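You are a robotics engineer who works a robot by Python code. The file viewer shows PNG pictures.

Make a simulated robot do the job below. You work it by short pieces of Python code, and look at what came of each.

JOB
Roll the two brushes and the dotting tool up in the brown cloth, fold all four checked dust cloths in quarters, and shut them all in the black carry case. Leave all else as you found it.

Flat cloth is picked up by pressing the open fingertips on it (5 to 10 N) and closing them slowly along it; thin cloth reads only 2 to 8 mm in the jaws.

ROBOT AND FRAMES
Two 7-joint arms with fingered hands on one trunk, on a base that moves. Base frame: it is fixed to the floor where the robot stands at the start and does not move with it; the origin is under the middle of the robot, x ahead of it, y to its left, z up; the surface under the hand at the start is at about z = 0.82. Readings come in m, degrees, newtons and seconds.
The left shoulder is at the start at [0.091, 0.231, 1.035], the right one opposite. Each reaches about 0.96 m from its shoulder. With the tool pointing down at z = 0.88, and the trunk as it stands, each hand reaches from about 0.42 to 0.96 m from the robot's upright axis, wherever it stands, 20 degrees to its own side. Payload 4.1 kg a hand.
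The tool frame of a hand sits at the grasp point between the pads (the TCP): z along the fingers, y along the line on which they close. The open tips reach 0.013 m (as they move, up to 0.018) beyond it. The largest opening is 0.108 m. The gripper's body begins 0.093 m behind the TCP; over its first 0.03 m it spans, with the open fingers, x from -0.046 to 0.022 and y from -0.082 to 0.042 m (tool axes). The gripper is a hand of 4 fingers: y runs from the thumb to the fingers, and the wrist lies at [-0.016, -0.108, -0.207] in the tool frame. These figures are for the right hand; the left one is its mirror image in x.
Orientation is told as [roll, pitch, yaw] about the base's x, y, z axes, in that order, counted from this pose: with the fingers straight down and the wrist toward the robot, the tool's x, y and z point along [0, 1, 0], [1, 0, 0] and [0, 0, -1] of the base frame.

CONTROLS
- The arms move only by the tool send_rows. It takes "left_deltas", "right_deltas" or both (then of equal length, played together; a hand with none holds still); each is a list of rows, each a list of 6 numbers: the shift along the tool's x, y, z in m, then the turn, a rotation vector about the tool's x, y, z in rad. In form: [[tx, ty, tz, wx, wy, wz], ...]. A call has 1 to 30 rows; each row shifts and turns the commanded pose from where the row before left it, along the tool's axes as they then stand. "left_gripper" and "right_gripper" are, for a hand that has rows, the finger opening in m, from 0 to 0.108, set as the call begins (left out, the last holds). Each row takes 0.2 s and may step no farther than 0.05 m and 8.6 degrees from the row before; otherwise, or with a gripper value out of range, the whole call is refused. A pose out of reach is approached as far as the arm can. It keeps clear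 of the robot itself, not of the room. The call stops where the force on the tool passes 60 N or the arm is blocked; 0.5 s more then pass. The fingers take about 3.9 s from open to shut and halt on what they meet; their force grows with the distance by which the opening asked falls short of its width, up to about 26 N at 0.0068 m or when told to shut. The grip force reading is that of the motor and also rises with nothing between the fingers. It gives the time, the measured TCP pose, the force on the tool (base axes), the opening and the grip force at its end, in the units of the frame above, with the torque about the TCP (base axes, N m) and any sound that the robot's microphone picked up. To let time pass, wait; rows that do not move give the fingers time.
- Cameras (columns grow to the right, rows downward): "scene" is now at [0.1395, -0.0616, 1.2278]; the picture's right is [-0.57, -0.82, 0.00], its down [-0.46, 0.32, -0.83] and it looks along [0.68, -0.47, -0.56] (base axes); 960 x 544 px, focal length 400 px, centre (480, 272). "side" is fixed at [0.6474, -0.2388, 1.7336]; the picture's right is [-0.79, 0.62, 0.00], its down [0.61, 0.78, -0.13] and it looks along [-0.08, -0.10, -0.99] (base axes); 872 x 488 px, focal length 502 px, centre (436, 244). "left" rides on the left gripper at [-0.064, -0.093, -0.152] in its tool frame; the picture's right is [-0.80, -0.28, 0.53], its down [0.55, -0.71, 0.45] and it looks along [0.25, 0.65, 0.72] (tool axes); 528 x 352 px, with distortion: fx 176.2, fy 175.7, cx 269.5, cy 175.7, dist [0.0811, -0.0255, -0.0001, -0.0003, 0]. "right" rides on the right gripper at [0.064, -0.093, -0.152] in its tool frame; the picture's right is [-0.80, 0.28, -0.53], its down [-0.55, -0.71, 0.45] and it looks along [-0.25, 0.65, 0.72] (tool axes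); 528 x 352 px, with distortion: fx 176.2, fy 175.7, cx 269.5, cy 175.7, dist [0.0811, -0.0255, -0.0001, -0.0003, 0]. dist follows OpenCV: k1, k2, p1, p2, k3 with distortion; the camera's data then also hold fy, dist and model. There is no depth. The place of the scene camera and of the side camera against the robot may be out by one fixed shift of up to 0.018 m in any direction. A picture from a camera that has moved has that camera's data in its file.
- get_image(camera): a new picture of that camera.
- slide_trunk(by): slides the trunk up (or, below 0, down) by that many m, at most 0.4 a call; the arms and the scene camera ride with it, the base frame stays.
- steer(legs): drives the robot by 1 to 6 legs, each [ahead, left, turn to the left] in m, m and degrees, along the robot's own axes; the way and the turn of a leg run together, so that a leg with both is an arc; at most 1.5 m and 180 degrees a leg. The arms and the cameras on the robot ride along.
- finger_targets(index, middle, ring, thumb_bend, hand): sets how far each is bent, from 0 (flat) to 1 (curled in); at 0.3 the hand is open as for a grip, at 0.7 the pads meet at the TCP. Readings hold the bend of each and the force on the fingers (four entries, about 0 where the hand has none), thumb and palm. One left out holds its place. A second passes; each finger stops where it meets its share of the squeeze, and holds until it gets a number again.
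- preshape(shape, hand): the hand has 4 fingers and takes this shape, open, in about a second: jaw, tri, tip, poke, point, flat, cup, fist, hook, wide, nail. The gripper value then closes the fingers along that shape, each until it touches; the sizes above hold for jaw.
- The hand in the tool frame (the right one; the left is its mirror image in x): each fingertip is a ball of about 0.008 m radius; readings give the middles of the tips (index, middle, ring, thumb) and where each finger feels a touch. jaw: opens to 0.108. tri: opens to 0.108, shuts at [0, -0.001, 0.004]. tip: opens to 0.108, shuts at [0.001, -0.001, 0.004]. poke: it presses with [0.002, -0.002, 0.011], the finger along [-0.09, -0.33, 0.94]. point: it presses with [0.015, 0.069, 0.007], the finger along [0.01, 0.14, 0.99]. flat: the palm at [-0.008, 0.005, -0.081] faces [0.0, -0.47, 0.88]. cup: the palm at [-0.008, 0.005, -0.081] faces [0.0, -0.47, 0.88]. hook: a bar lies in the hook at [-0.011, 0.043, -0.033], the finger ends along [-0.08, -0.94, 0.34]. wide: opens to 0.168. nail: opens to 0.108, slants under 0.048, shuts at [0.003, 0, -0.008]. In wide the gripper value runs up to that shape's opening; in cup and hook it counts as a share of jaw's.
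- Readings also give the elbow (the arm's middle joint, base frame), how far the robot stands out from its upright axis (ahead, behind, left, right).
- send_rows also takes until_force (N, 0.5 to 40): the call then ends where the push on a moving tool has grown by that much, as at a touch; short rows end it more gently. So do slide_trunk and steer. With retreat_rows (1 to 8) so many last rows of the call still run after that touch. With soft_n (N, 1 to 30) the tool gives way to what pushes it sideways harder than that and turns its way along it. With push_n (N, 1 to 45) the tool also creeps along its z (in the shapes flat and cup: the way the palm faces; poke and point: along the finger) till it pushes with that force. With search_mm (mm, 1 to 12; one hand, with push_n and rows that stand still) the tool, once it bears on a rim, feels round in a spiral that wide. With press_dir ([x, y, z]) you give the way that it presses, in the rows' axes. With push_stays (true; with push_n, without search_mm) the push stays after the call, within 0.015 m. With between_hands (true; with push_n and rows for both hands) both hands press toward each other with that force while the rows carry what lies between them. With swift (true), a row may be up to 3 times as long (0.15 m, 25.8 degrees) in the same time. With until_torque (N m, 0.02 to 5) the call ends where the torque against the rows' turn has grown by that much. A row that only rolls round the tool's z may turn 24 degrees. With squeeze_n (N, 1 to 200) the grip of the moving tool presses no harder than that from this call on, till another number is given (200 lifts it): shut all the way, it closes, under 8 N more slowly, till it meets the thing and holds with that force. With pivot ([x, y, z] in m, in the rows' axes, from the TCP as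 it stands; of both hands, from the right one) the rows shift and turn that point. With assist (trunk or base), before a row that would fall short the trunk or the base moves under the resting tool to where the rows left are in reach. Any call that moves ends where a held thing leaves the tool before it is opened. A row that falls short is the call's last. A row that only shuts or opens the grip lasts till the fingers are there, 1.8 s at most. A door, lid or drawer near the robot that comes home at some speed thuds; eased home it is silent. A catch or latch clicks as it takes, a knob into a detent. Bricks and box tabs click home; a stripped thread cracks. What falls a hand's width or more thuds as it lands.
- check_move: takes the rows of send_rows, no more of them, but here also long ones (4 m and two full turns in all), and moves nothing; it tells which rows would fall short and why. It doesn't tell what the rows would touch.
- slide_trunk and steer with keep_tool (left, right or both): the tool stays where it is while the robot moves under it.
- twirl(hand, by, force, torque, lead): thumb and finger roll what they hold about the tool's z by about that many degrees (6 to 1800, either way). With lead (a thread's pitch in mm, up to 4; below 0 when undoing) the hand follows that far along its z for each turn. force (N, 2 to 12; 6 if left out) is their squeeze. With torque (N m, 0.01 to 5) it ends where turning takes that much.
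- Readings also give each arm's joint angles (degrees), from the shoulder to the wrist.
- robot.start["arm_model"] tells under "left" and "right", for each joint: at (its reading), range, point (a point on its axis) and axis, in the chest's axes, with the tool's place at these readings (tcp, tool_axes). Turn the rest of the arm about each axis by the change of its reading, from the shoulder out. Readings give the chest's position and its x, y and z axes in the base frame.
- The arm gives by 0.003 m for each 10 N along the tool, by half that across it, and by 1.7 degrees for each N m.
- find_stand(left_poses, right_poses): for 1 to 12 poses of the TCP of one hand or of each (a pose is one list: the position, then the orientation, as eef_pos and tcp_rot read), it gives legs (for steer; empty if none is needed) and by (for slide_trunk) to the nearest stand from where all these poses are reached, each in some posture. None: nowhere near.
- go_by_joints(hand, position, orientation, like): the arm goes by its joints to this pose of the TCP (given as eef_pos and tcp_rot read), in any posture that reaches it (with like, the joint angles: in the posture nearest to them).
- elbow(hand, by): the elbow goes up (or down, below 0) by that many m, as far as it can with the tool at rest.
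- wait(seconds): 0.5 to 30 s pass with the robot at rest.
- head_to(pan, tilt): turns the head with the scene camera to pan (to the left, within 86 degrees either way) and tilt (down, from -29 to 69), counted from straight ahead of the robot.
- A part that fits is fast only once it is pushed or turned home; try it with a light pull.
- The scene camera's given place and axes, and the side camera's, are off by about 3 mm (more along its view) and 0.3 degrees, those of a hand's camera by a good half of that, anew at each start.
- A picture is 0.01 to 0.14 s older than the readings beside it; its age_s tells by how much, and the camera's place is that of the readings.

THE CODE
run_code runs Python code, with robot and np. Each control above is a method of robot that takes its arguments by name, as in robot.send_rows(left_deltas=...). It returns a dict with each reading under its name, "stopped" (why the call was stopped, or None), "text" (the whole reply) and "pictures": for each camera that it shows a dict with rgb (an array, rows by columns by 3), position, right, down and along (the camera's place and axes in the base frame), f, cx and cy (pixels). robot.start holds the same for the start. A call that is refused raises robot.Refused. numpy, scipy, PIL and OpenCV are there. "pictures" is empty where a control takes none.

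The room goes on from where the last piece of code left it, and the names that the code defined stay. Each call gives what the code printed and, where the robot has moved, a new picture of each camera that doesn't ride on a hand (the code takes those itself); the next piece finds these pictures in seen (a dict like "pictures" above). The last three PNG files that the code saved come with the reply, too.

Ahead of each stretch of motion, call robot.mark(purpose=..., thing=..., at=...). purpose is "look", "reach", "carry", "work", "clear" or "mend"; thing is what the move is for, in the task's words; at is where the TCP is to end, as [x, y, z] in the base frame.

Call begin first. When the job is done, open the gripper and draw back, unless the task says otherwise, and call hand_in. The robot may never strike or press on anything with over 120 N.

Request:
begin()

```text
The code runs in /workdir/runs/start0.
time: 0.0
left_eef_pos: [0.6723, -0.0544, 1.0091]
left_tcp_rot: [0.0, 0.0, 0.1]
left_contact_force: [0.0, 0.0, 0.0]
left_moment: [0.0, 0.0, 0.0]
left_gripper_width: 0.1076
left_grip_force: 0.1
left_shape: jaw
left_bend: [0.3, 0.3, 0.3, 0.3]
left_finger forces: [0.0, 0.1, 0.0, 0.0, 0.1, 0.0]
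left_fingertips: [[-0.0087, 0.0609, 0.0043], [0.0105, 0.0623, 0.0036], [0.0285, 0.0621, 0.0008], [0.007, -0.0609, 0.0018]]
left_joint angles: [107.8, 34.0, -71.5, 74.0, -104.2, 84.8, -116.5]
left_elbow: [0.445, 0.273, 1.178]
right_eef_pos: [0.4129, -0.5292, 1.0449]
right_tcp_rot: [0.0, 0.0, 0.0]
right_contact_force: [0.0, 0.0, 0.0]
right_moment: [0.0, 0.0, 0.0]
right_gripper_width: 0.1079
right_grip_force: 0.0
right_shape: jaw
right_bend: [0.3, 0.3, 0.3, 0.3]
right_finger forces: [0.1, 0.0, 0.0, 0.0, 0.0, 0.0]
right_fingertips: [[0.0094, 0.0616, 0.0033], [-0.0093, 0.0618, 0.004], [-0.0279, 0.0621, -0.0005], [-0.0068, -0.061, 0.0023]]
right_joint angles: [-11.8, 88.0, 57.2, 123.7, 95.7, -96.8, 29.9]
right_elbow: [0.062, -0.623, 1.02]
trunk travel left (down, up): [-0.515, 0.425]
robot x, y, heading: [-0.0026, -0.0009, 0.2]
stands out: [0.75, 0.29, 0.34, 0.7]
chest position: [0.0034, -0.0022, 1.008]
chest axes: [[1.0, 0.0, -0.0033], [0.0, 1.0, 0.0022], [0.0033, -0.0022, 1.0]]
head pan, tilt: [-34.6, 33.6]
at 0 s; pictures: scene, side
```

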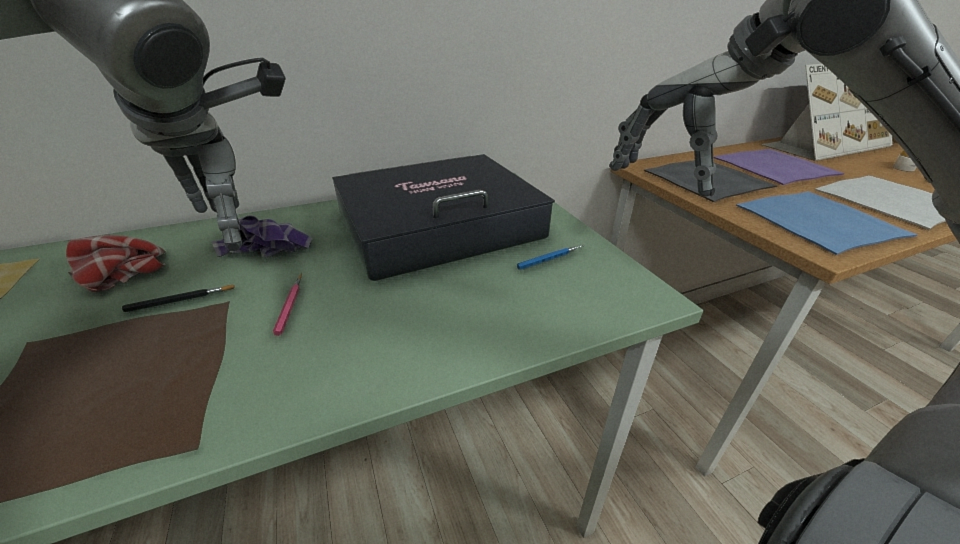

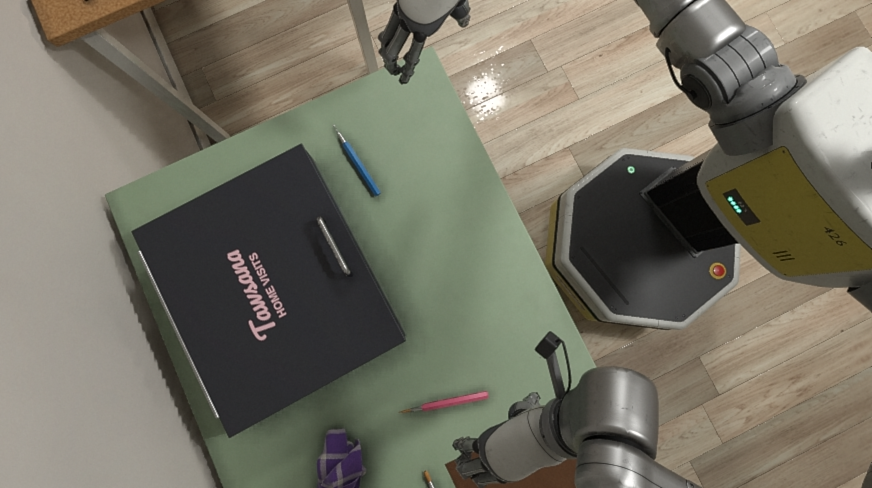

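```python
import numpy as np, cv2, json, time
from PIL import Image
print(robot.start.keys())
for k,v in robot.start.items():
    if k not in ('pictures','text'): print(k, v)
for c,p in robot.start['pictures'].items():
    print(c,{k:(v if k!='rgb' else v.shape) for k,v in p.items()})
for c in ['left','right']:
    r=robot.get_image(camera=c)
    print(r.keys())
    p=r['pictures'][c]
    print(c,{k:(v if k!='rgb' else v.shape) for k,v in p.items()})
    Image.fromarray(p['rgb']).resize((1056,704),Image.LANCZOS).save(f'{c}.png')
print([m for m in dir(robot) if not m.startswith('_')])
```

```text
dict_keys(['stopped', 'text', 'time', 'left_eef_pos', 'left_tcp_rot', 'left_contact_force', 'left_moment', 'left_gripper_width', 'left_grip_force', 'left_shape', 'left_bend', 'left_finger forces', 'left_fingertips', 'left_joint angles', 'left_elbow', 'right_eef_pos', 'right_tcp_rot', 'right_contact_force', 'right_moment', 'right_gripper_width', 'right_grip_force', 'right_shape', 'right_bend', 'right_finger forces', 'right_fingertips', 'right_joint angles', 'right_elbow', 'trunk travel left (down, up)', 'robot x, y, heading', 'stands out', 'chest position', 'chest axes', 'head pan, tilt', 'pictures', 'arm_model'])
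stopped None
time 0.0
left_eef_pos [0.6723, -0.0544, 1.0091]
left_tcp_rot [0.0, 0.0, 0.1]
left_contact_force [0.0, 0.0, 0.0]
left_moment [0.0, 0.0, 0.0]
left_gripper_width 0.1076
left_grip_force 0.1
left_shape jaw
left_bend [0.3, 0.3, 0.3, 0.3]
left_finger forces [0.0, 0.1, 0.0, 0.0, 0.1, 0.0]
left_fingertips [[-0.0087, 0.0609, 0.0043], [0.0105, 0.0623, 0.0036], [0.0285, 0.0621, 0.0008], [0.007, -0.0609, 0.0018]]
left_joint angles [107.8, 34.0, -71.5, 74.0, -104.2, 84.8, -116.5]
left_elbow [0.445, 0.273, 1.178]
right_eef_pos [0.4129, -0.5292, 1.0449]
right_tcp_rot [0.0, 0.0, 0.0]
right_contact_force [0.0, 0.0, 0.0]
right_moment [0.0, 0.0, 0.0]
right_gripper_width 0.1079
right_grip_force 0.0
right_shape jaw
right_bend [0.3, 0.3, 0.3, 0.3]
right_finger forces [0.1, 0.0, 0.0, 0.0, 0.0, 0.0]
right_fingertips [[0.0094, 0.0616, 0.0033], [-0.0093, 0.0618, 0.004], [-0.0279, 0.0621, -0.0005], [-0.0068, -0.061, 0.0023]]
right_joint angles [-11.8, 88.0, 57.2, 123.7, 95.7, -96.8, 29.9]
right_elbow [0.062, -0.623, 1.02]
trunk travel left (down, up) [-0.515, 0.425]
robot x, y, heading [-0.0026, -0.0009, 0.2]
stands out [0.75, 0.29, 0.34, 0.7]
chest position [0.0034, -0.0022, 1.008]
chest axes [[1.0, 0.0, -0.0033], [0.0, 1.0, 0.0022], [0.0033, -0.0022, 1.0]]
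head pan, tilt [-34.6, 33.6]
arm_model {'left': {'at': [107.77, 34.05, -71.51, 73.97, -104.19, 84.76, -116.52], 'range': [[-66.0, 170.0], [-23.0, 147.0], [-147.0, 147.0], [2.0, 144.0], [-164.0, 164.0], [-115.0, 115.0], [-172.0, 172.0]], 'point': [[0.0666, 0.1678, 0.0002], [0.0873, 0.2331, 0.0272], [0.1918, 0.2551, 0.0694], [0.441, 0.2755, 0.1711], [0.5104, 0.1958, 0.2025], [0.556, -0.0332, 0.2122], [0.5894, -0.0333, 0.1685]], 'axis': [[0.001, -0.956, -0.2934], [-0.3082, -0.2795, 0.9094], [-0.9102, -0.1915, -0.3673], [0.38, -0.0333, -0.9244], [-0.4097, 0.8899, -0.2005], [0.7108, 0.4492, 0.5413], [-0.6068, 0.0024, 0.7948]], 'slides': [False, False, False, False, False, False, False], 'tcp': [0.6656, -0.0501, 0.006], 'tool_axes': [[-0.0011, 1.0, -0.0038], [1.0, 0.0011, 0.0063], [0.0063, -0.0038, -1.0]]}, 'right': {'at': [-11.79, 87.96, 57.18, 123.68, 95.73, -96.81, 29.93], 'range': [[-66.0, 170.0], [-23.0, 147.0], [-147.0, 147.0], [2.0, 144.0], [-164.0, 164.0], [-115.0, 115.0], [-172.0, 172.0]], 'point': [[0.0666, -0.1635, 0.0009], [0.0622, -0.2369, 0.0015], [0.0545, -0.3515, -0.0016], [0.0582, -0.6209, 0.0139], [0.1332, -0.5956, 0.0907], [0.2964, -0.5402, 0.2485], [0.3298, -0.5403, 0.2048]], 'axis': [[-0.001, -0.9547, 0.2976], [-0.9795, 0.0608, 0.1919], [-0.0672, -0.9974, -0.027], [-0.7203, 0.0298, 0.693], [0.6118, 0.4981, 0.6145], [0.3972, -0.8653, 0.3059], [0.6067, -0.0026, -0.795]], 'slides': [False, False, False, False, False, False, False], 'tcp': [0.4059, -0.5247, 0.0422], 'tool_axes': [[-0.0006, 1.0, -0.0038], [1.0, 0.0007, 0.0061], [0.0061, -0.0038, -1.0]]}}
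scene {'position': array([ 0.1395, -0.0616,  1.2278]), 'right': array([-5.685e-01, -8.227e-01,  1.000e-04]), 'down': array([-0.4581,  0.3164, -0.8307]), 'along': array([ 0.6834, -0.4722, -0.5568]), 'f': 399.6, 'cx': 480.0, 'cy': 272.0, 'age_s': 0.03, 'rgb': (544, 960, 3)}
right {'position': array([ 0.3209, -0.4645,  1.1961]), 'right': array([ 0.2836, -0.7981,  0.5315]), 'down': array([-0.7061, -0.5488, -0.4473]), 'along': array([ 0.6488, -0.2484, -0.7192]), 'f': 176.2, 'cx': 269.5, 'cy': 175.7, 'fy': 175.7, 'dist': array([ 0.0811, -0.0255, -0.0001, -0.0003,  0.    ]), 'model': 'radial', 'age_s': 0.036, 'rgb': (352, 528, 3)}
left {'position': array([ 0.5792, -0.1185,  1.1615]), 'right': array([-0.283 , -0.7977, -0.5326]), 'down': array([-0.7065,  0.5489, -0.4467]), 'along': array([ 0.6487,  0.2498, -0.7189]), 'f': 176.2, 'cx': 269.5, 'cy': 175.7, 'fy': 175.7, 'dist': array([ 0.0811, -0.0255, -0.0001, -0.0003,  0.    ]), 'model': 'radial', 'age_s': 0.047, 'rgb': (352, 528, 3)}
side {'position': array([ 0.6474, -0.2388,  1.7336]), 'right': array([-0.786 ,  0.6182,  0.    ]), 'down': array([ 0.6129,  0.7794, -0.1298]), 'along': array([-0.0803, -0.102 , -0.9915]), 'f': 502.0, 'cx': 436.0, 'cy': 244.0, 'age_s': 0.032, 'rgb': (488, 872, 3)}
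dict_keys(['stopped', 'text', 'taken', 'pictures'])
left {'position': array([ 0.5792, -0.1185,  1.1615]), 'right': array([-0.283 , -0.7977, -0.5326]), 'down': array([-0.7065,  0.5489, -0.4467]), 'along': array([ 0.6487,  0.2498, -0.7189]), 'f': 176.2, 'cx': 269.5, 'cy': 175.7, 'fy': 175.7, 'dist': array([ 0.0811, -0.0255, -0.0001, -0.0003,  0.    ]), 'model': 'radial', 'age_s': 0.047, 'rgb': (352, 528, 3)}
dict_keys(['stopped', 'text', 'taken', 'pictures'])
right {'position': array([ 0.3209, -0.4645,  1.1961]), 'right': array([ 0.2836, -0.7981,  0.5315]), 'down': array([-0.7061, -0.5488, -0.4473]), 'along': array([ 0.6488, -0.2484, -0.7192]), 'f': 176.2, 'cx': 269.5, 'cy': 175.7, 'fy': 175.7, 'dist': array([ 0.0811, -0.0255, -0.0001, -0.0003,  0.    ]), 'model': 'radial', 'age_s': 0.036, 'rgb': (352, 528, 3)}
['Refused', 'start']
at 0 s; pictures: left.png, right.png
```

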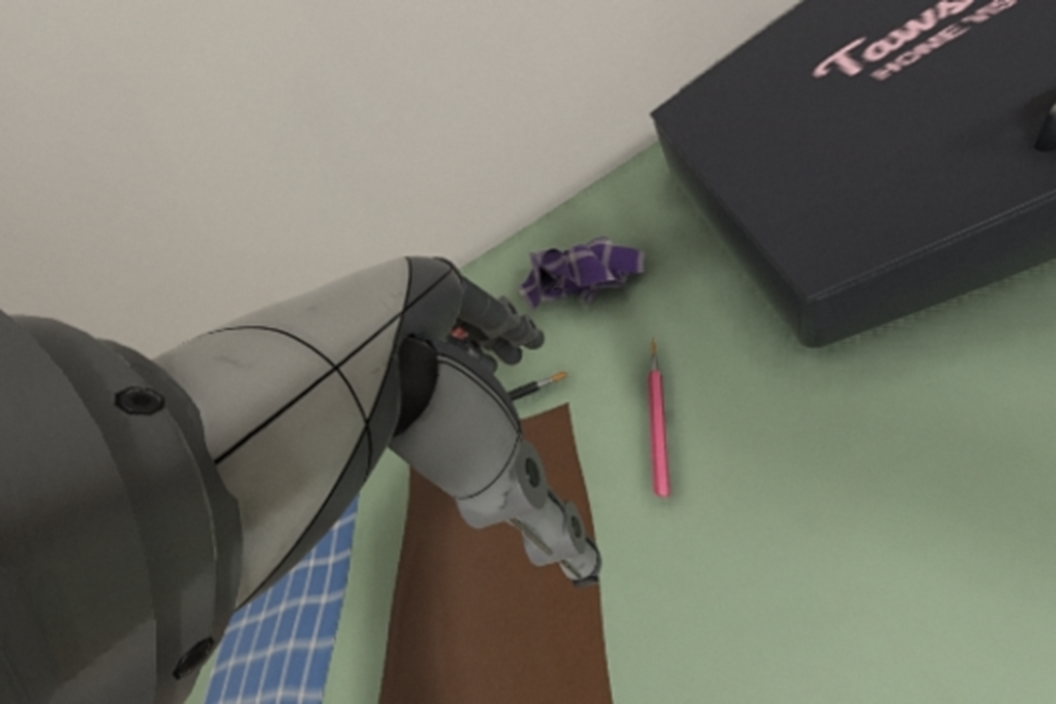

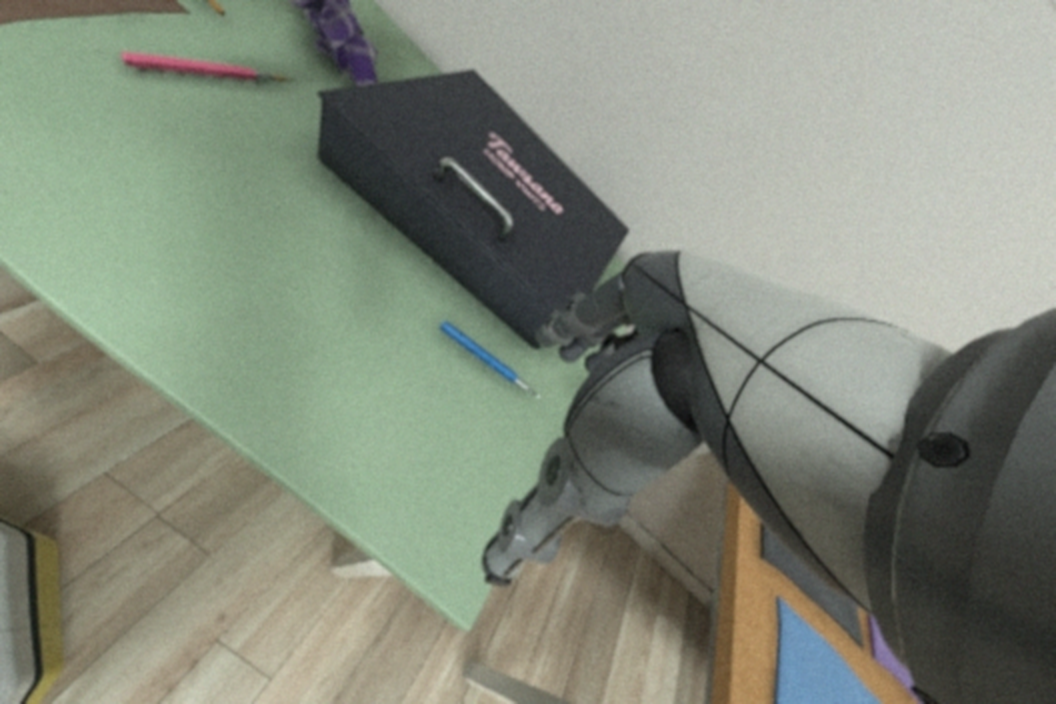

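```python
from scipy.spatial.transform import Rotation as Rot, Slerp
def ray(p,u,v):
    if 'dist' in p:
        K=np.array([[p['f'],0,p['cx']],[0,p['fy'],p['cy']],[0,0,1]])
        x,y=cv2.undistortPoints(np.array([[[u,v]]],float),K,np.array(p['dist'],float))[0,0]
    else:
        x=(u-p['cx'])/p['f']; y=(v-p['cy'])/p['f']
    d=p['along']+x*p['right']+y*p['down']
    return d/np.linalg.norm(d)
def hit(p,u,v,z=0.82):
    d=ray(p,u,v); t=(z-p['position'][2])/d[2]
    return p['position']+t*d
def proj(p,P):
    P=np.asarray(P,float); d=P-p['position']
    x=d@p['right']/(d@p['along']); y=d@p['down']/(d@p['along'])
    if 'dist' in p:
        k1,k2,p1,p2,k3=p['dist']; r2=x*x+y*y; s=1+k1*r2+k2*r2*r2
        return np.stack([p['cx']+p['f']*x*s,p['cy']+p['fy']*y*s],-1)
    return np.stack([p['cx']+p['f']*x,p['cy']+p['f']*y],-1)
def tri(*obs):
    A=np.zeros((3,3));b=np.zeros(3)
    for p,u,v in obs:
        d=ray(p,u,v);M=np.eye(3)-np.outer(d,d);A+=M;b+=M@p['position']
    X=np.linalg.solve(A,b)
    return X,[float(np.linalg.norm(np.cross(X-p['position'],ray(p,u,v)))) for p,u,v in obs]
def pic(c): return robot.get_image(camera=c)['pictures'][c]
def crop(p,u0,v0,u1,v1,s,name,grid=20,gain=1.0):
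    im=p['rgb'][v0:v1,u0:u1].astype(float)*gain
    im=cv2.resize(np.clip(im,0,255).astype(np.uint8),None,fx=s,fy=s,interpolation=cv2.INTER_CUBIC)
    if grid:
        for u in range((u0//grid+1)*grid,u1,grid):
            x=int((u-u0+.5)*s); cv2.line(im,(x,0),(x,8),(255,255,0),1); cv2.putText(im,str(u),(x-12,20),0,0.38,(255,255,0),1)
        for v in range((v0//grid+1)*grid,v1,grid):
            y=int((v-v0+.5)*s); cv2.line(im,(0,y),(8,y),(255,255,0),1); cv2.putText(im,str(v),(10,y+4),0,0.38,(255,255,0),1)
    Image.fromarray(im).save(name)
def ortho(p,x0,x1,y0,y1,z=0.82,res=0.001,name=None,step=0.05,gain=1.0,pts=()):
    # top view: up = +x, left = +y
    xs=np.arange(x1,x0,-res); ys=np.arange(y1,y0,-res)
    X,Y=np.meshgrid(xs,ys,indexing='ij')
    P=np.stack([X,Y,np.full_like(X,z)],-1)
    uv=proj(p,P).astype(np.float32)
    bad=((P-p['position'])@p['along'])<=0.02
    if 'dist' in p:
        d=P-p['position']; bad|=((d@p['right'])**2+(d@p['down'])**2)>(1.9*(d@p['along']))**2
    uv[bad]=-10
    im=cv2.remap(p['rgb'],uv[...,0],uv[...,1],cv2.INTER_CUBIC)
    im=np.clip(im.astype(float)*gain,0,255).astype(np.uint8)
    raw=im.copy()
    if name:
        ov=im.copy()
        for x in np.arange(np.ceil(x0/step)*step,x1,step):
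            r=int(round((x1-x)/res)); cv2.line(ov,(0,r),(im.shape[1],r),(255,255,255),1)
        for y in np.arange(np.ceil(y0/step)*step,y1,step):
            c=int(round((y1-y)/res)); cv2.line(ov,(c,0),(c,im.shape[0]),(255,255,255),1)
        im=cv2.addWeighted(ov,0.25,im,0.75,0)
        for x in np.arange(np.ceil(x0/step)*step,x1,step):
            r=int(round((x1-x)/res)); cv2.putText(im,f'{x:.2f}',(2,r-2),0,0.38,(255,255,0),1)
        for y in np.arange(np.ceil(y0/step)*step,y1,step):
            c=int(round((y1-y)/res)); cv2.putText(im,f'{y:.2f}',(c-14,12),0,0.38,(255,255,0),1)
        for q in pts:
            cv2.circle(im,(int(round((y1-q[1])/res)),int(round((x1-q[0])/res))),3,(255,0,255),-1)
        Image.fromarray(im).save(name)
    return raw
S0=robot.start['pictures']
robot.mark(purpose='look',thing='the dust cloths on the left part of the table',at=robot.start['left_eef_pos'])
r=robot.head_to(pan=28,tilt=38)
print(r['text'])
```

```text
time: 1.7
left_eef_pos: [0.6723, -0.0542, 1.0091]
left_tcp_rot: [0.1, 0.1, 0.1]
left_contact_force: [0.3, 0.4, 0.0]
left_moment: [0.0, 0.03, -0.12]
left_gripper_width: 0.1076
left_grip_force: 0.0
left_shape: jaw
left_bend: [0.3, 0.3, 0.3, 0.3]
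left_finger forces: [0.1, 0.0, 0.0, 0.0, 0.0, 0.0]
left_fingertips: [[-0.0087, 0.0609, 0.0043], [0.0105, 0.0623, 0.0036], [0.0285, 0.0621, 0.0008], [0.007, -0.0609, 0.0018]]
left_joint angles: [107.8, 34.0, -71.5, 73.9, -104.2, 84.8, -116.6]
left_elbow: [0.445, 0.273, 1.178]
right_eef_pos: [0.4124, -0.5292, 1.0447]
right_tcp_rot: [0.1, 0.1, 0.0]
right_contact_force: [0.1, 0.4, 0.1]
right_moment: [-0.02, -0.05, -0.12]
right_gripper_width: 0.1079
right_grip_force: 0.0
right_shape: jaw
right_bend: [0.3, 0.3, 0.3, 0.3]
right_finger forces: [0.0, 0.1, 0.0, 0.0, 0.1, 0.0]
right_fingertips: [[0.0094, 0.0616, 0.0033], [-0.0093, 0.0618, 0.004], [-0.0279, 0.0621, -0.0005], [-0.0068, -0.061, 0.0023]]
right_joint angles: [-11.8, 87.9, 57.2, 123.7, 95.8, -96.9, 29.9]
right_elbow: [0.062, -0.623, 1.02]
trunk travel left (down, up): [-0.515, 0.425]
robot x, y, heading: [-0.0026, -0.0009, 0.2]
stands out: [0.75, 0.29, 0.34, 0.7]
chest position: [0.0033, -0.0021, 1.008]
chest axes: [[1.0, 0.0, -0.0033], [0.0, 1.0, 0.0021], [0.0033, -0.0021, 1.0]]
head pan, tilt: [28.0, 37.9]
at 2 s; pictures: scene, side
```

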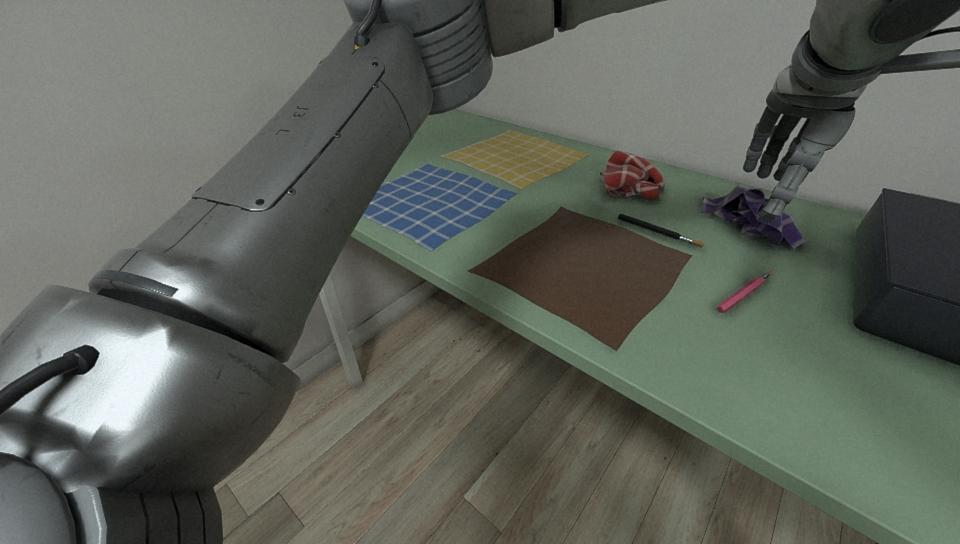

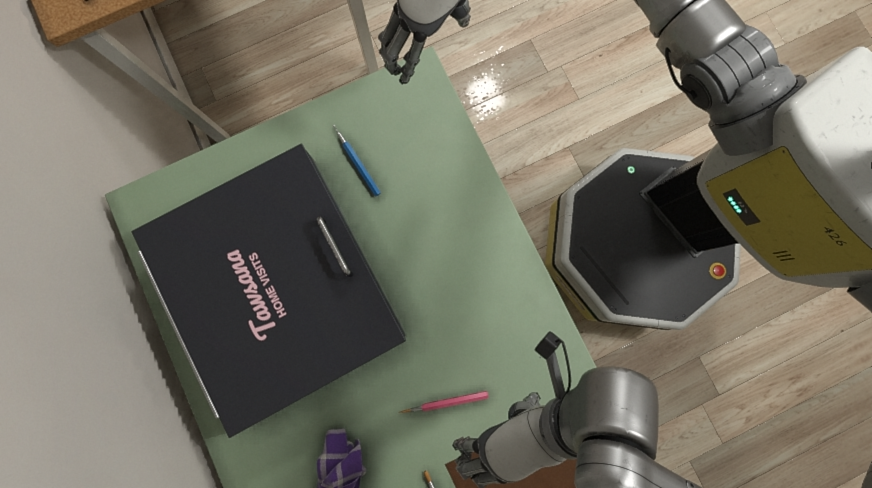

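```python
S1=dict(seen)
print({k:v for k,v in S1['scene'].items() if k!='rgb'})
ortho(S1['scene'],0.3,1.15,-0.4,0.95,res=0.00125,name='a.png',gain=1.4)
ortho(S0['scene'],0.3,1.15,-0.8,0.4,res=0.00125,name='b.png',gain=1.4)
ortho(S1['side'],0.3,1.15,-0.8,0.4,res=0.00125,name='c.png',gain=1.1)
```

```text
{'position': array([0.1429, 0.0446, 1.2203]), 'right': array([ 0.4691, -0.8831, -0.0034]), 'down': array([-0.5453, -0.2866, -0.7878]), 'along': array([ 0.6947,  0.3714, -0.616 ]), 'f': 399.6, 'cx': 480.0, 'cy': 272.0, 'age_s': 0.032}
at 2 s; pictures: a.png, b.png, c.png
```

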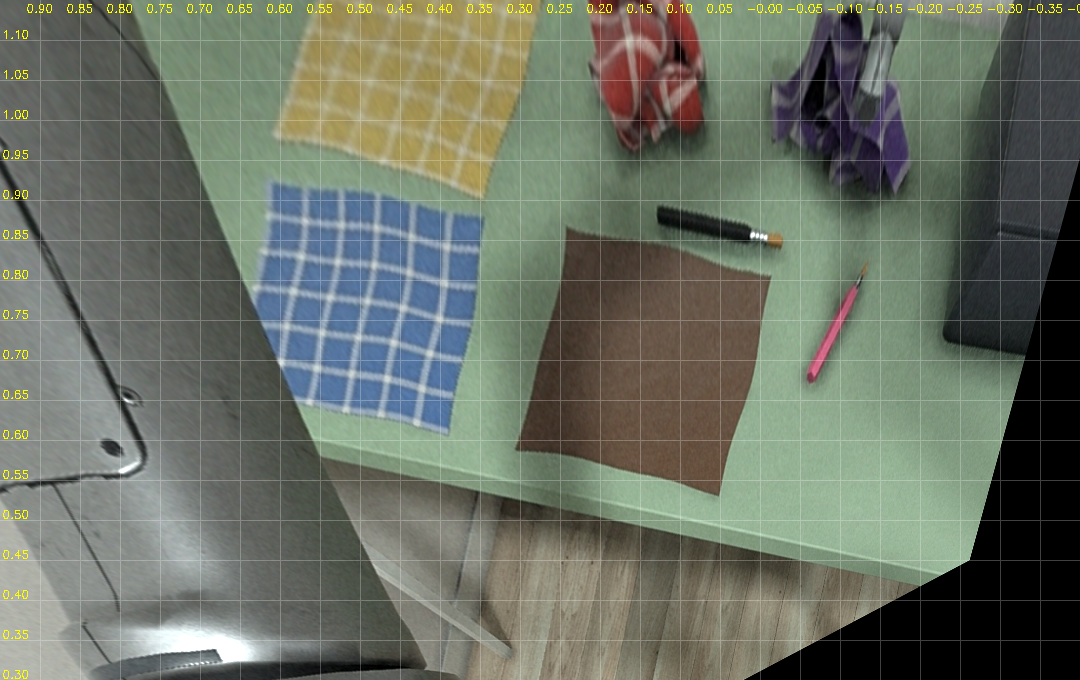

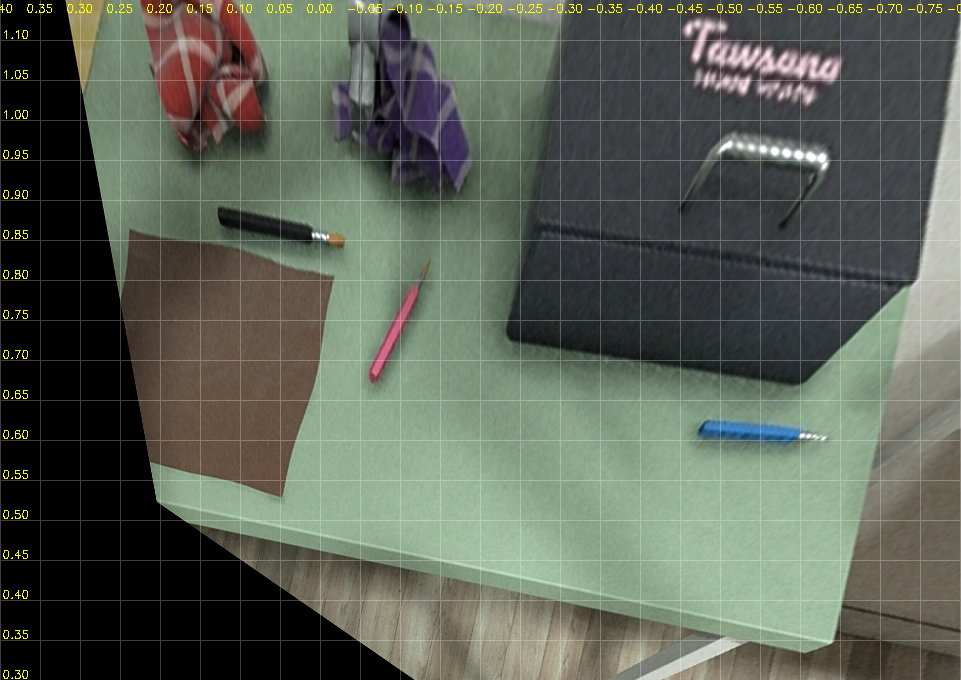

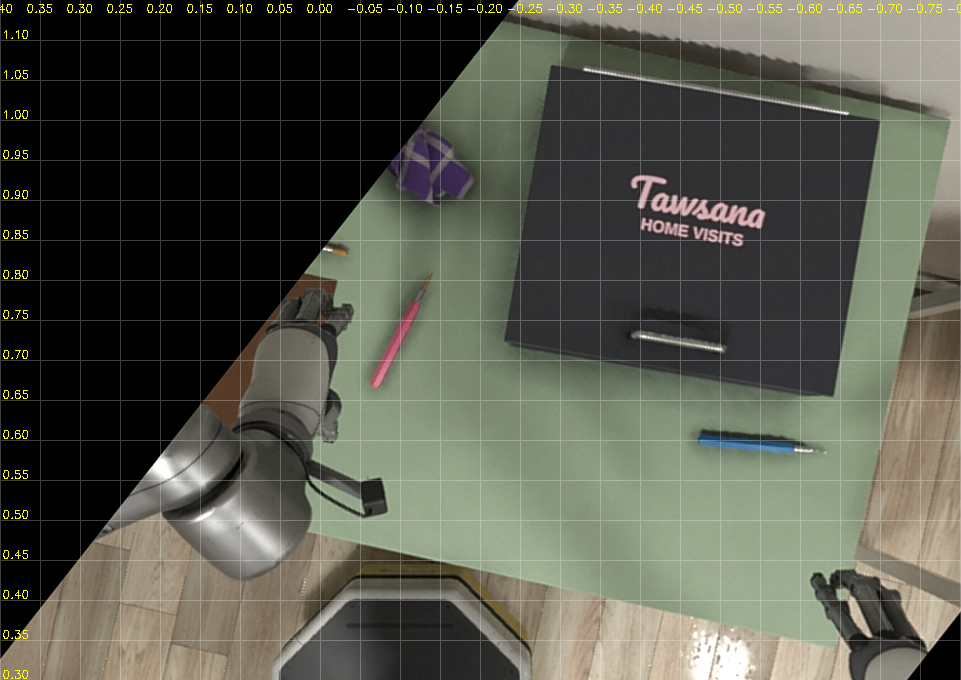

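```python
def picavg(c,n=4):
    ps=[pic(c) for _ in range(n)]
    p=dict(ps[0]); p['rgb']=np.mean([q['rgb'].astype(float) for q in ps],0).round().astype(np.uint8); return p
t=time.time(); sc=picavg('scene'); print(time.time()-t)
crop(sc,580,130,830,330,5,'a.png',gain=1.4)
crop(S0['scene'],310,130,620,300,4,'b.png',gain=1.8)
crop(S1['side'],90,110,520,460,3,'c.png',gain=1.3)
```

```text
3.801711082458496
at 2 s; pictures: a.png, b.png, c.png
```

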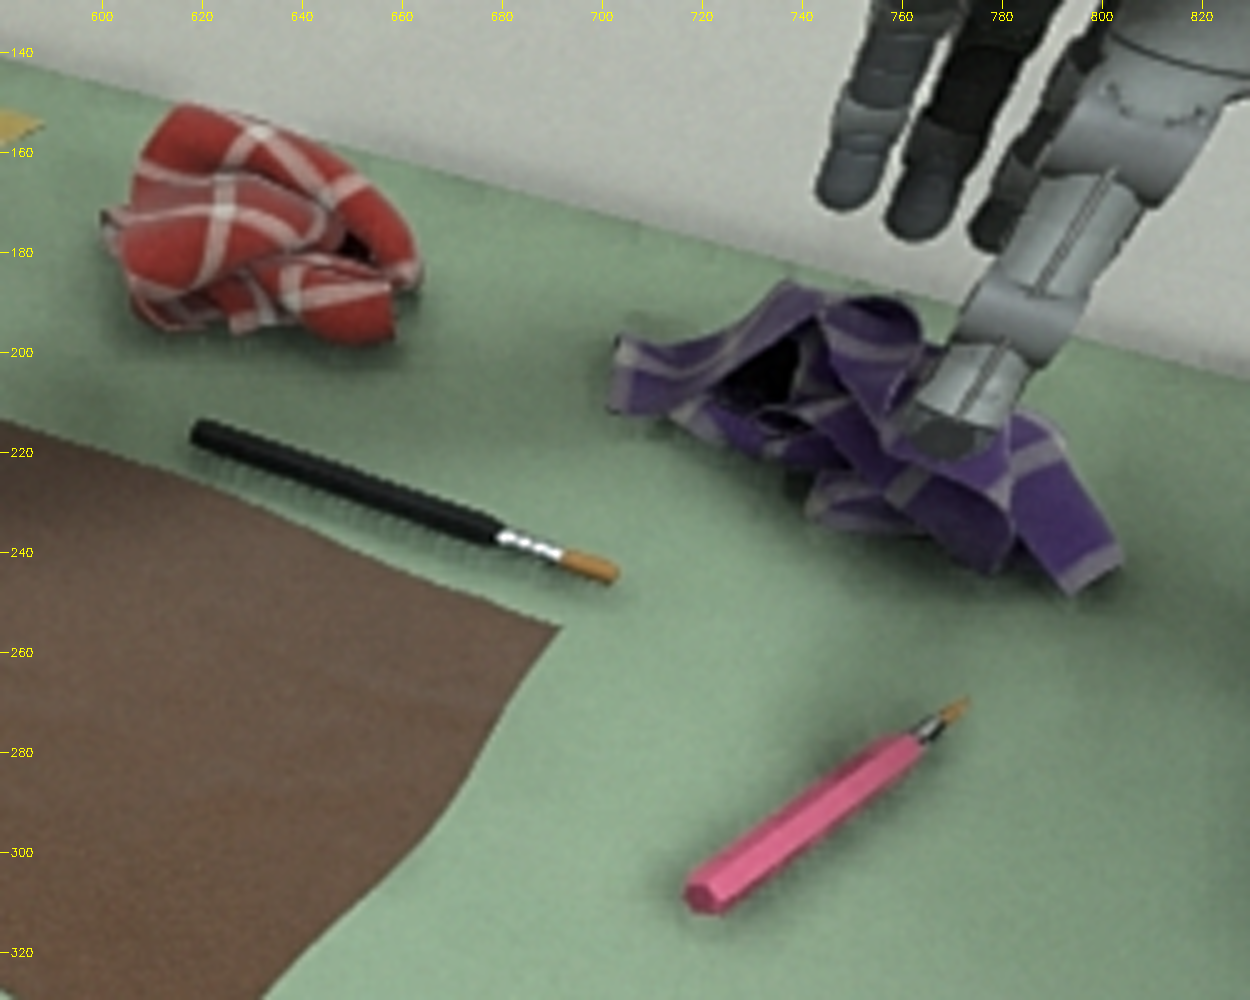

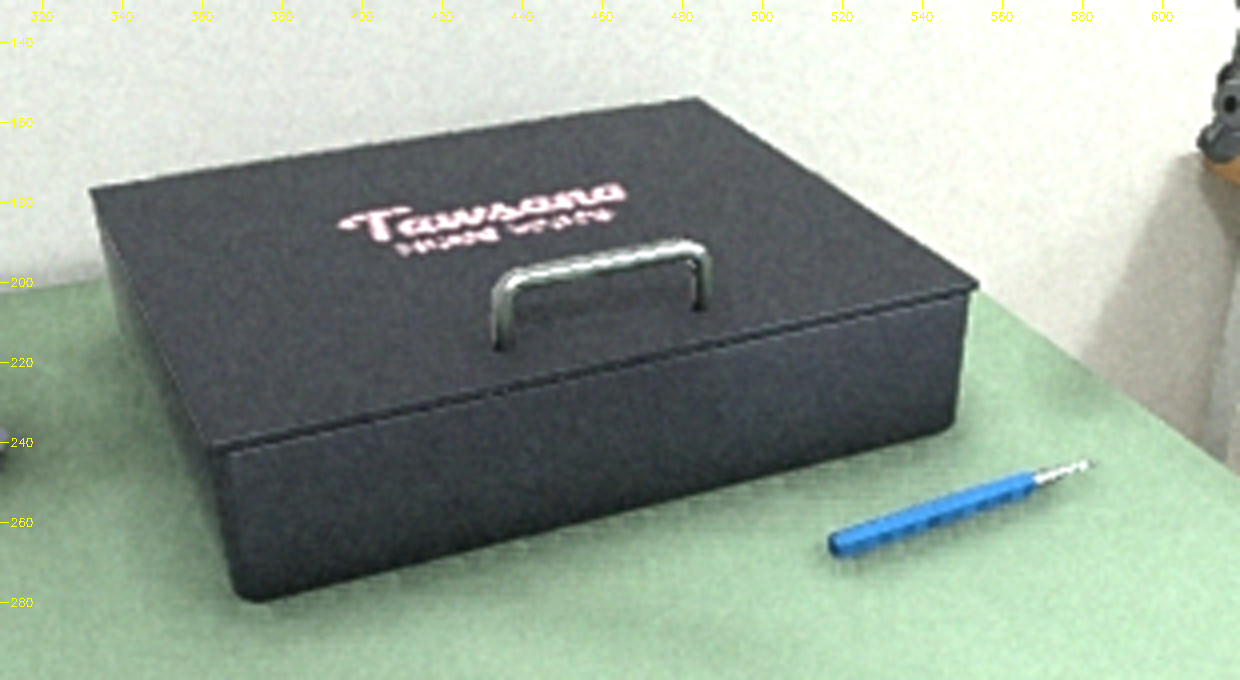

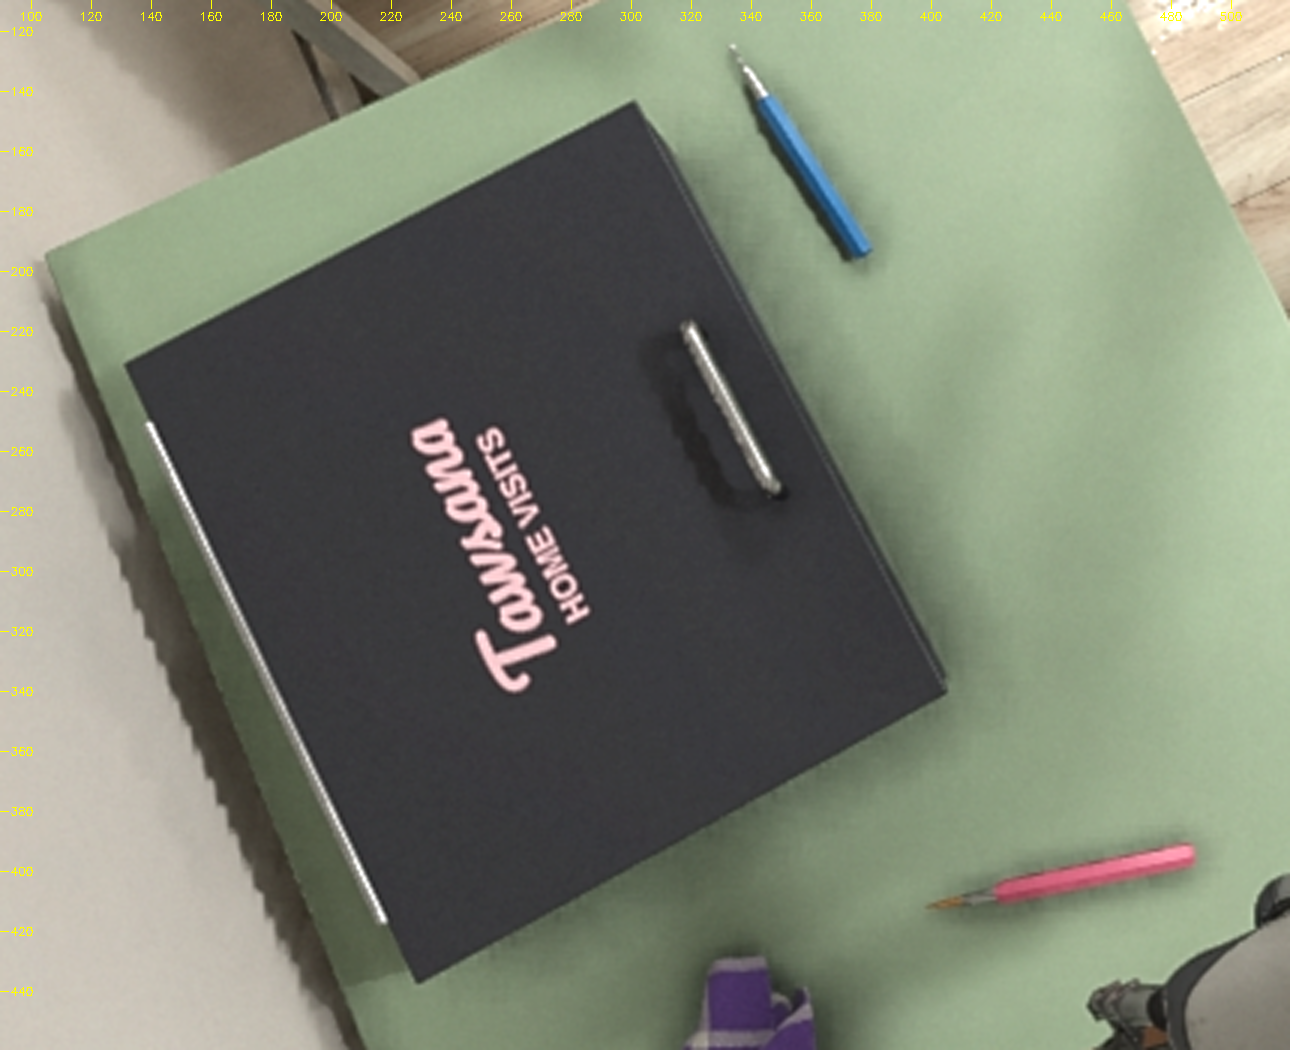

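```python
L0=pic('left'); R0=pic('right')
crop(L0,240,40,440,270,5,'a.png',grid=10,gain=1.3)
crop(R0,40,0,330,220,4,'b.png',grid=10,gain=1.3)
crop(S0['scene'],100,250,330,350,5,'c.png',grid=10,gain=1.4)
```

```text
at 2 s; pictures: a.png, b.png, c.png
```

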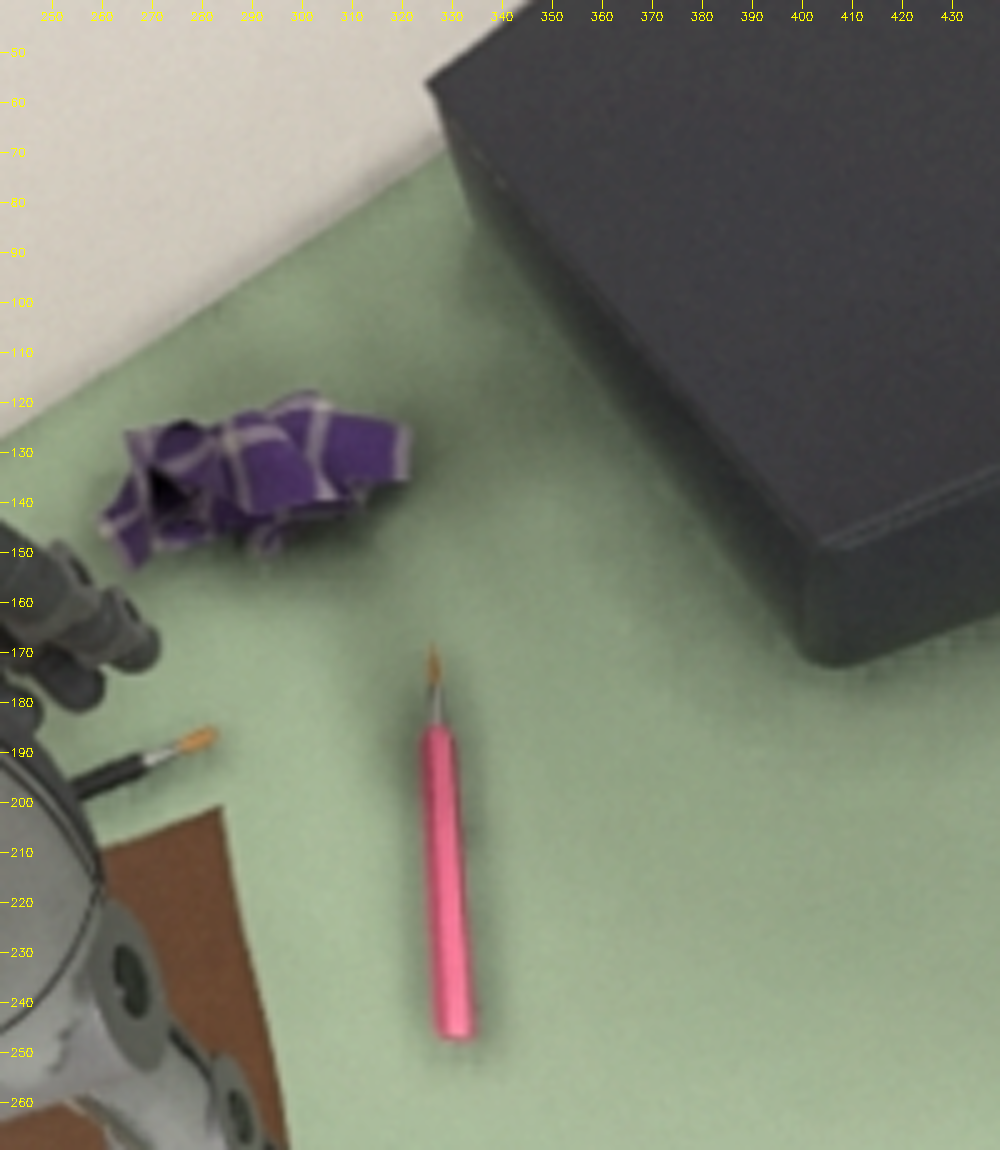

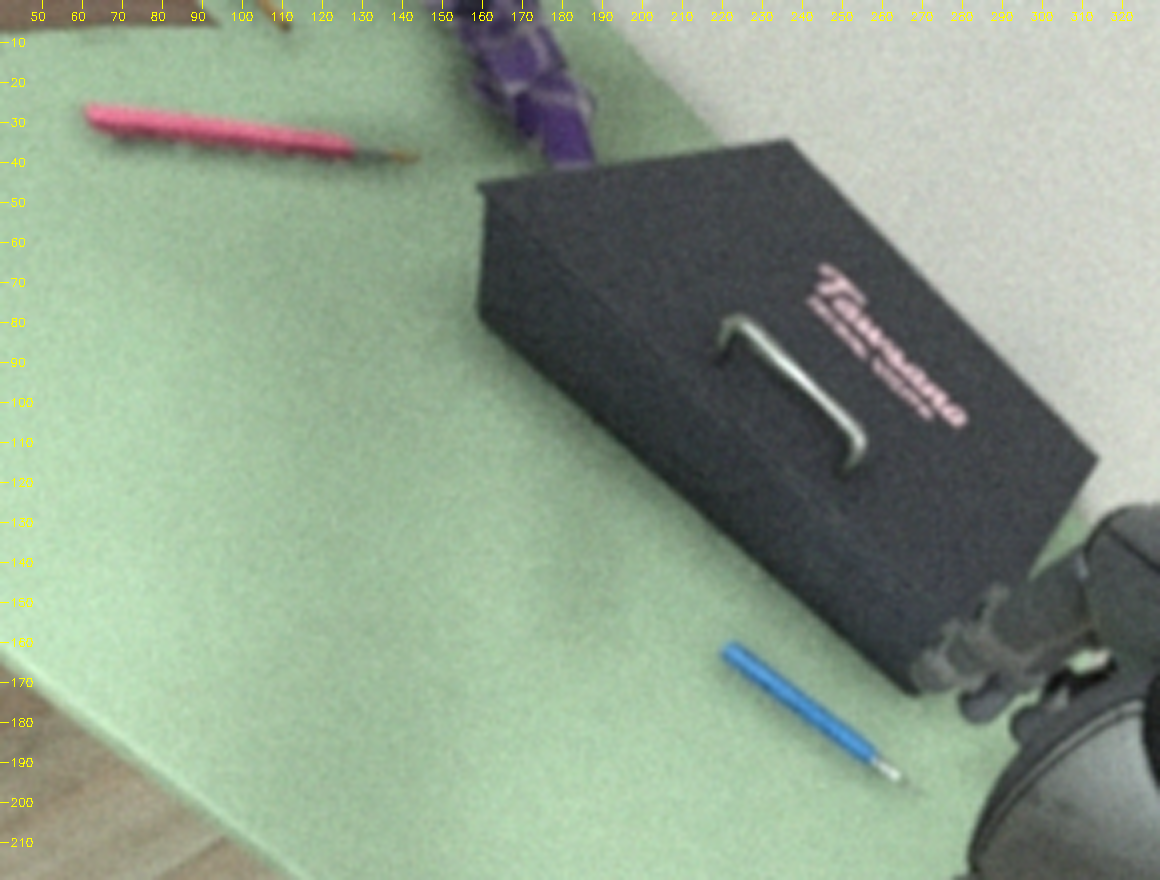

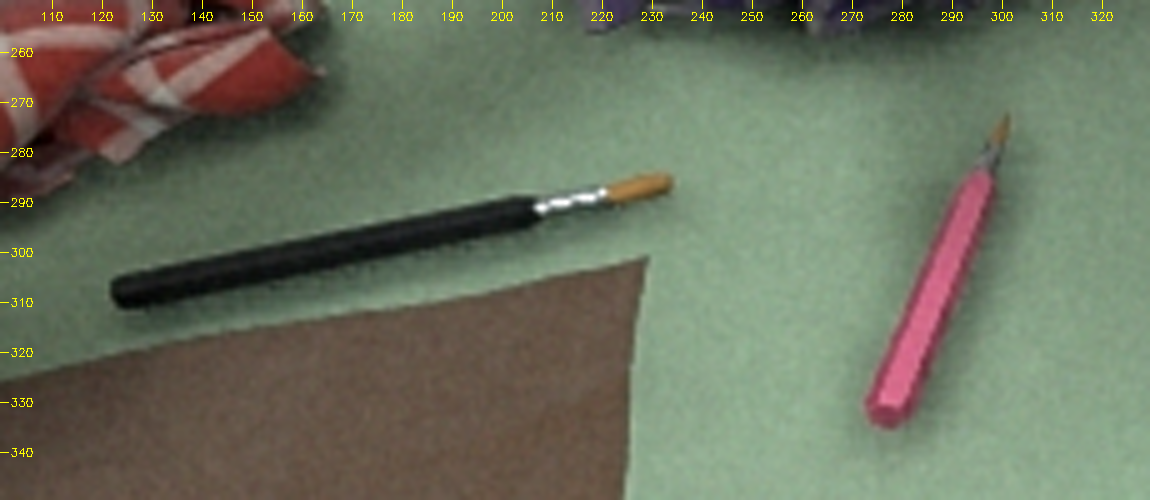

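```python
from scipy.optimize import least_squares
cams={'s0':S0['scene'],'s1':S1['scene'],'sd':S1['side'],'L':L0,'R':R0}
obs={
'pinktip':{'s0':(301.2,272.3),'s1':(773.5,269.3),'sd':(398.3,412.0),'L':(326.3,168.3),'R':(144.5,39)},
'pinkneck':{'s0':(296,284),'s1':(762,277.8),'sd':(421.5,407.3),'L':(327,185),'R':(127.5,37)},
'pinkend':{'s0':(277.2,332),'s1':(720,309.2),'sd':(487.5,394.5),'L':(331,246.5),'R':(61.5,28.3)},
'browncorner':{'s0':(229.4,301),'s1':(692.2,254.7),'L':(284,200.6),'R':(94.5,5.7),'sd':(444.5,464)},
'blacktip':{'s0':(234.2,286),'s1':(703.3,244.3),'L':(283,186.5),'R':(112,7)},
'blackneck':{'s0':(207,291.5),'s1':(679.5,236.5),'L':(268,192)},
'blackend':{'s0':(122.3,308),'s1':(618.5,215.7)},
'lidBL':{'s0':(331.5,176.5),'s1':(884,189),'sd':(229,437.3),'L':(324.6,56.3),'R':(236.7,34.3)},
'lidBR':{'s0':(484,153.5),'sd':(131.3,230.8),'R':(314.5,113.8)},
'lidFR':{'s0':(554.3,200.5),'sd':(301.3,143)},
'lidFL':{'s0':(361.5,240.7),'sd':(403.5,341),'L':(404,148.5),'R':(158.5,46)},
'blueend':{'s0':(517.8,266),'sd':(376.5,194),'R':(221,161.7)},
'blueneck':{'s0':(568.3,249.7),'sd':(344.3,142),'R':(257.5,189.3)},
'bluetip':{'s0':(584,244.7),'sd':(333.7,125),'R':(269,197.3)},
'hL':{'s0':(436.5,200),'sd':(347.3,272),'R':(223.5,80)},
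'hR':{'s0':(484,191.5),'sd':(319.3,219),'R':(254.5,109)},
'postL':{'s0':(434.5,216.5),'R':(219.3,89.5)},
'postR':{'s0':(484.5,206.8),'R':(251.3,117.7)},
'tabFR':{'s0':(703,311),'sd':(434.5,46.5),'R':(234.5,315)},
}
names=list(obs)
def adj(p,sh,rv):
    q=dict(p); R=Rot.from_rotvec(rv).as_matrix()
    B=np.stack([p['right'],p['down'],p['along']],1); B2=B@R
    q['right'],q['down'],q['along']=B2.T; q['position']=p['position']+sh; return q
def build(x):
    c={}
    c['s0']=adj(cams['s0'],x[0:3],x[3:6]); c['s1']=adj(cams['s1'],x[0:3],x[3:6]); c['sd']=adj(cams['sd'],x[6:9],x[9:12])
    c['L']=adj(cams['L'],x[12:15],x[15:18]); c['R']=adj(cams['R'],x[18:21],x[21:24]); return c
def res(x):
    c=build(x); P=x[24:].reshape(-1,3); r=[]
    for n,X in zip(names,P):
        for k,uv in obs[n].items(): r+=list((proj(c[k],X)-0.0-np.array(uv))/0.6)
    r+=list(x[0:3]/0.01)+list(x[6:9]/0.01)+list(x[3:6]/0.005)+list(x[9:12]/0.005)
    r+=list(x[12:15]/0.0015)+list(x[18:21]/0.0015)+list(x[15:18]/0.004)+list(x[21:24]/0.004)
    return np.array(r)
P0=np.array([tri(*[(cams[k],*uv) for k,uv in obs[n].items()])[0] for n in names])
sol=least_squares(res,np.r_[np.zeros(24),P0.ravel()],loss='soft_l1')
np.set_printoptions(precision=4,suppress=True,linewidth=150)
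print(sol.x[:24].reshape(-1,6))
C=build(sol.x); PT=dict(zip(names,sol.x[24:].reshape(-1,3)))
for n,p0 in zip(names,P0): print(n,PT[n],p0,[np.round(proj(C[k],PT[n])-uv,1).tolist() for k,uv in obs[n].items()])
# wall foot
for uv in [(697,303),(780,278)]: print(hit(C['s0'],*uv,z=0))
for uv in [(300,385),(435,292)]: print(hit(C['s1'],*uv,z=0))
```

```text
[[-0.0023  0.0053  0.0065 -0.011   0.0009 -0.0003]
 [-0.0044  0.0077 -0.0018 -0.0021  0.0018 -0.0074]
 [ 0.      0.0003  0.0002 -0.0007  0.0007  0.0003]
 [ 0.0001 -0.0006 -0.0003 -0.002   0.0016  0.0034]]
pinktip [ 0.8015 -0.1284  0.8306] [ 0.8031 -0.1322  0.8315] [[-0.1, -0.2], [0.1, 0.2], [0.3, 0.3], [-0.0, 0.2], [0.5, 0.1]]
pinkneck [ 0.7655 -0.1111  0.8325] [ 0.767  -0.1149  0.8331] [[-0.0, 0.3], [0.1, 0.3], [-0.4, 0.2], [0.3, -0.1], [-0.2, -1.0]]
pinkend [ 0.6615 -0.058   0.8311] [ 0.6629 -0.0621  0.8322] [[-0.5, -0.0], [0.2, -0.2], [-0.4, -0.1], [0.0, 0.7], [0.0, 0.3]]
browncorner [ 0.7922 -0.0107  0.8252] [ 0.7936 -0.0151  0.8266] [[-0.2, -0.4], [0.1, 0.3], [-0.2, 0.3], [0.0, 0.2], [-0.0, 0.0]]
blacktip [ 0.8275 -0.024   0.8283] [ 0.8208 -0.0276  0.8347] [[0.1, -0.2], [-0.1, 0.7], [-0.2, -0.6], [-0.2, -0.1]]
blackneck [0.8353 0.016  0.829 ] [0.8311 0.0119 0.8349] [[-0.1, -0.2], [-0.1, 0.0], [0.5, 0.0]]
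blackend [0.8511 0.1282 0.834 ] [0.8889 0.129  0.8163] [[0.1, 0.4], [0.1, -0.6]]
lidBL [ 1.0227 -0.2706  0.9068] [ 1.0259 -0.2745  0.9079] [[0.7, 0.2], [-0.1, -0.6], [-0.1, 0.1], [0.3, -0.1], [-0.6, 0.0]]
lidBR [ 0.9622 -0.6401  0.9077] [ 0.9627 -0.6433  0.913 ] [[0.1, -0.3], [0.0, 0.1], [-0.1, 0.3]]
lidFR [ 0.6514 -0.5906  0.9061] [ 0.6554 -0.599   0.9085] [[0.3, -0.1], [0.0, 0.3]]
lidFL [ 0.7129 -0.2202  0.9065] [ 0.7147 -0.2242  0.9067] [[0.3, 0.4], [1.1, -0.3], [-0.5, -0.3], [0.5, -0.2]]
blueend [ 0.5993 -0.461   0.8286] [ 0.6007 -0.4648  0.8317] [[0.1, 0.1], [0.3, 0.2], [0.7, -0.1]]
blueneck [ 0.5872 -0.5768  0.8296] [ 0.5891 -0.5802  0.8325] [[-0.2, 0.1], [0.2, -0.0], [0.6, -0.0]]
bluetip [ 0.5834 -0.6151  0.8303] [ 0.5855 -0.6184  0.8335] [[-0.6, -0.0], [0.2, -0.0], [0.5, 0.5]]
hL [ 0.7159 -0.3632  0.9403] [ 0.718  -0.3675  0.942 ] [[-0.3, 0.5], [-0.5, -1.5], [-0.3, -0.6]]
hR [ 0.7018 -0.4562  0.9399] [ 0.7035 -0.4603  0.9423] [[0.0, -0.1], [0.1, 0.2], [0.1, 0.2]]
postL [ 0.723  -0.3614  0.9067] [ 0.7145 -0.3614  0.9138] [[0.0, 0.0], [0.0, -0.0]]
postR [ 0.7082 -0.4615  0.906 ] [ 0.7003 -0.4588  0.9144] [[-0.2, -0.5], [-0.3, 1.2]]
tabFR [ 0.3375 -0.6274  0.8233] [ 0.3402 -0.6309  0.8258] [[0.1, -0.0], [-0.5, -0.3], [-1.0, -0.2]]
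[ 0.7897 -1.8038  0.    ]
[ 0.6579 -2.3684  0.    ]
[0.608  1.0424 0.    ]
[1.2661 0.8864 0.    ]
at 2 s; pictures: none, as the robot has not moved
```

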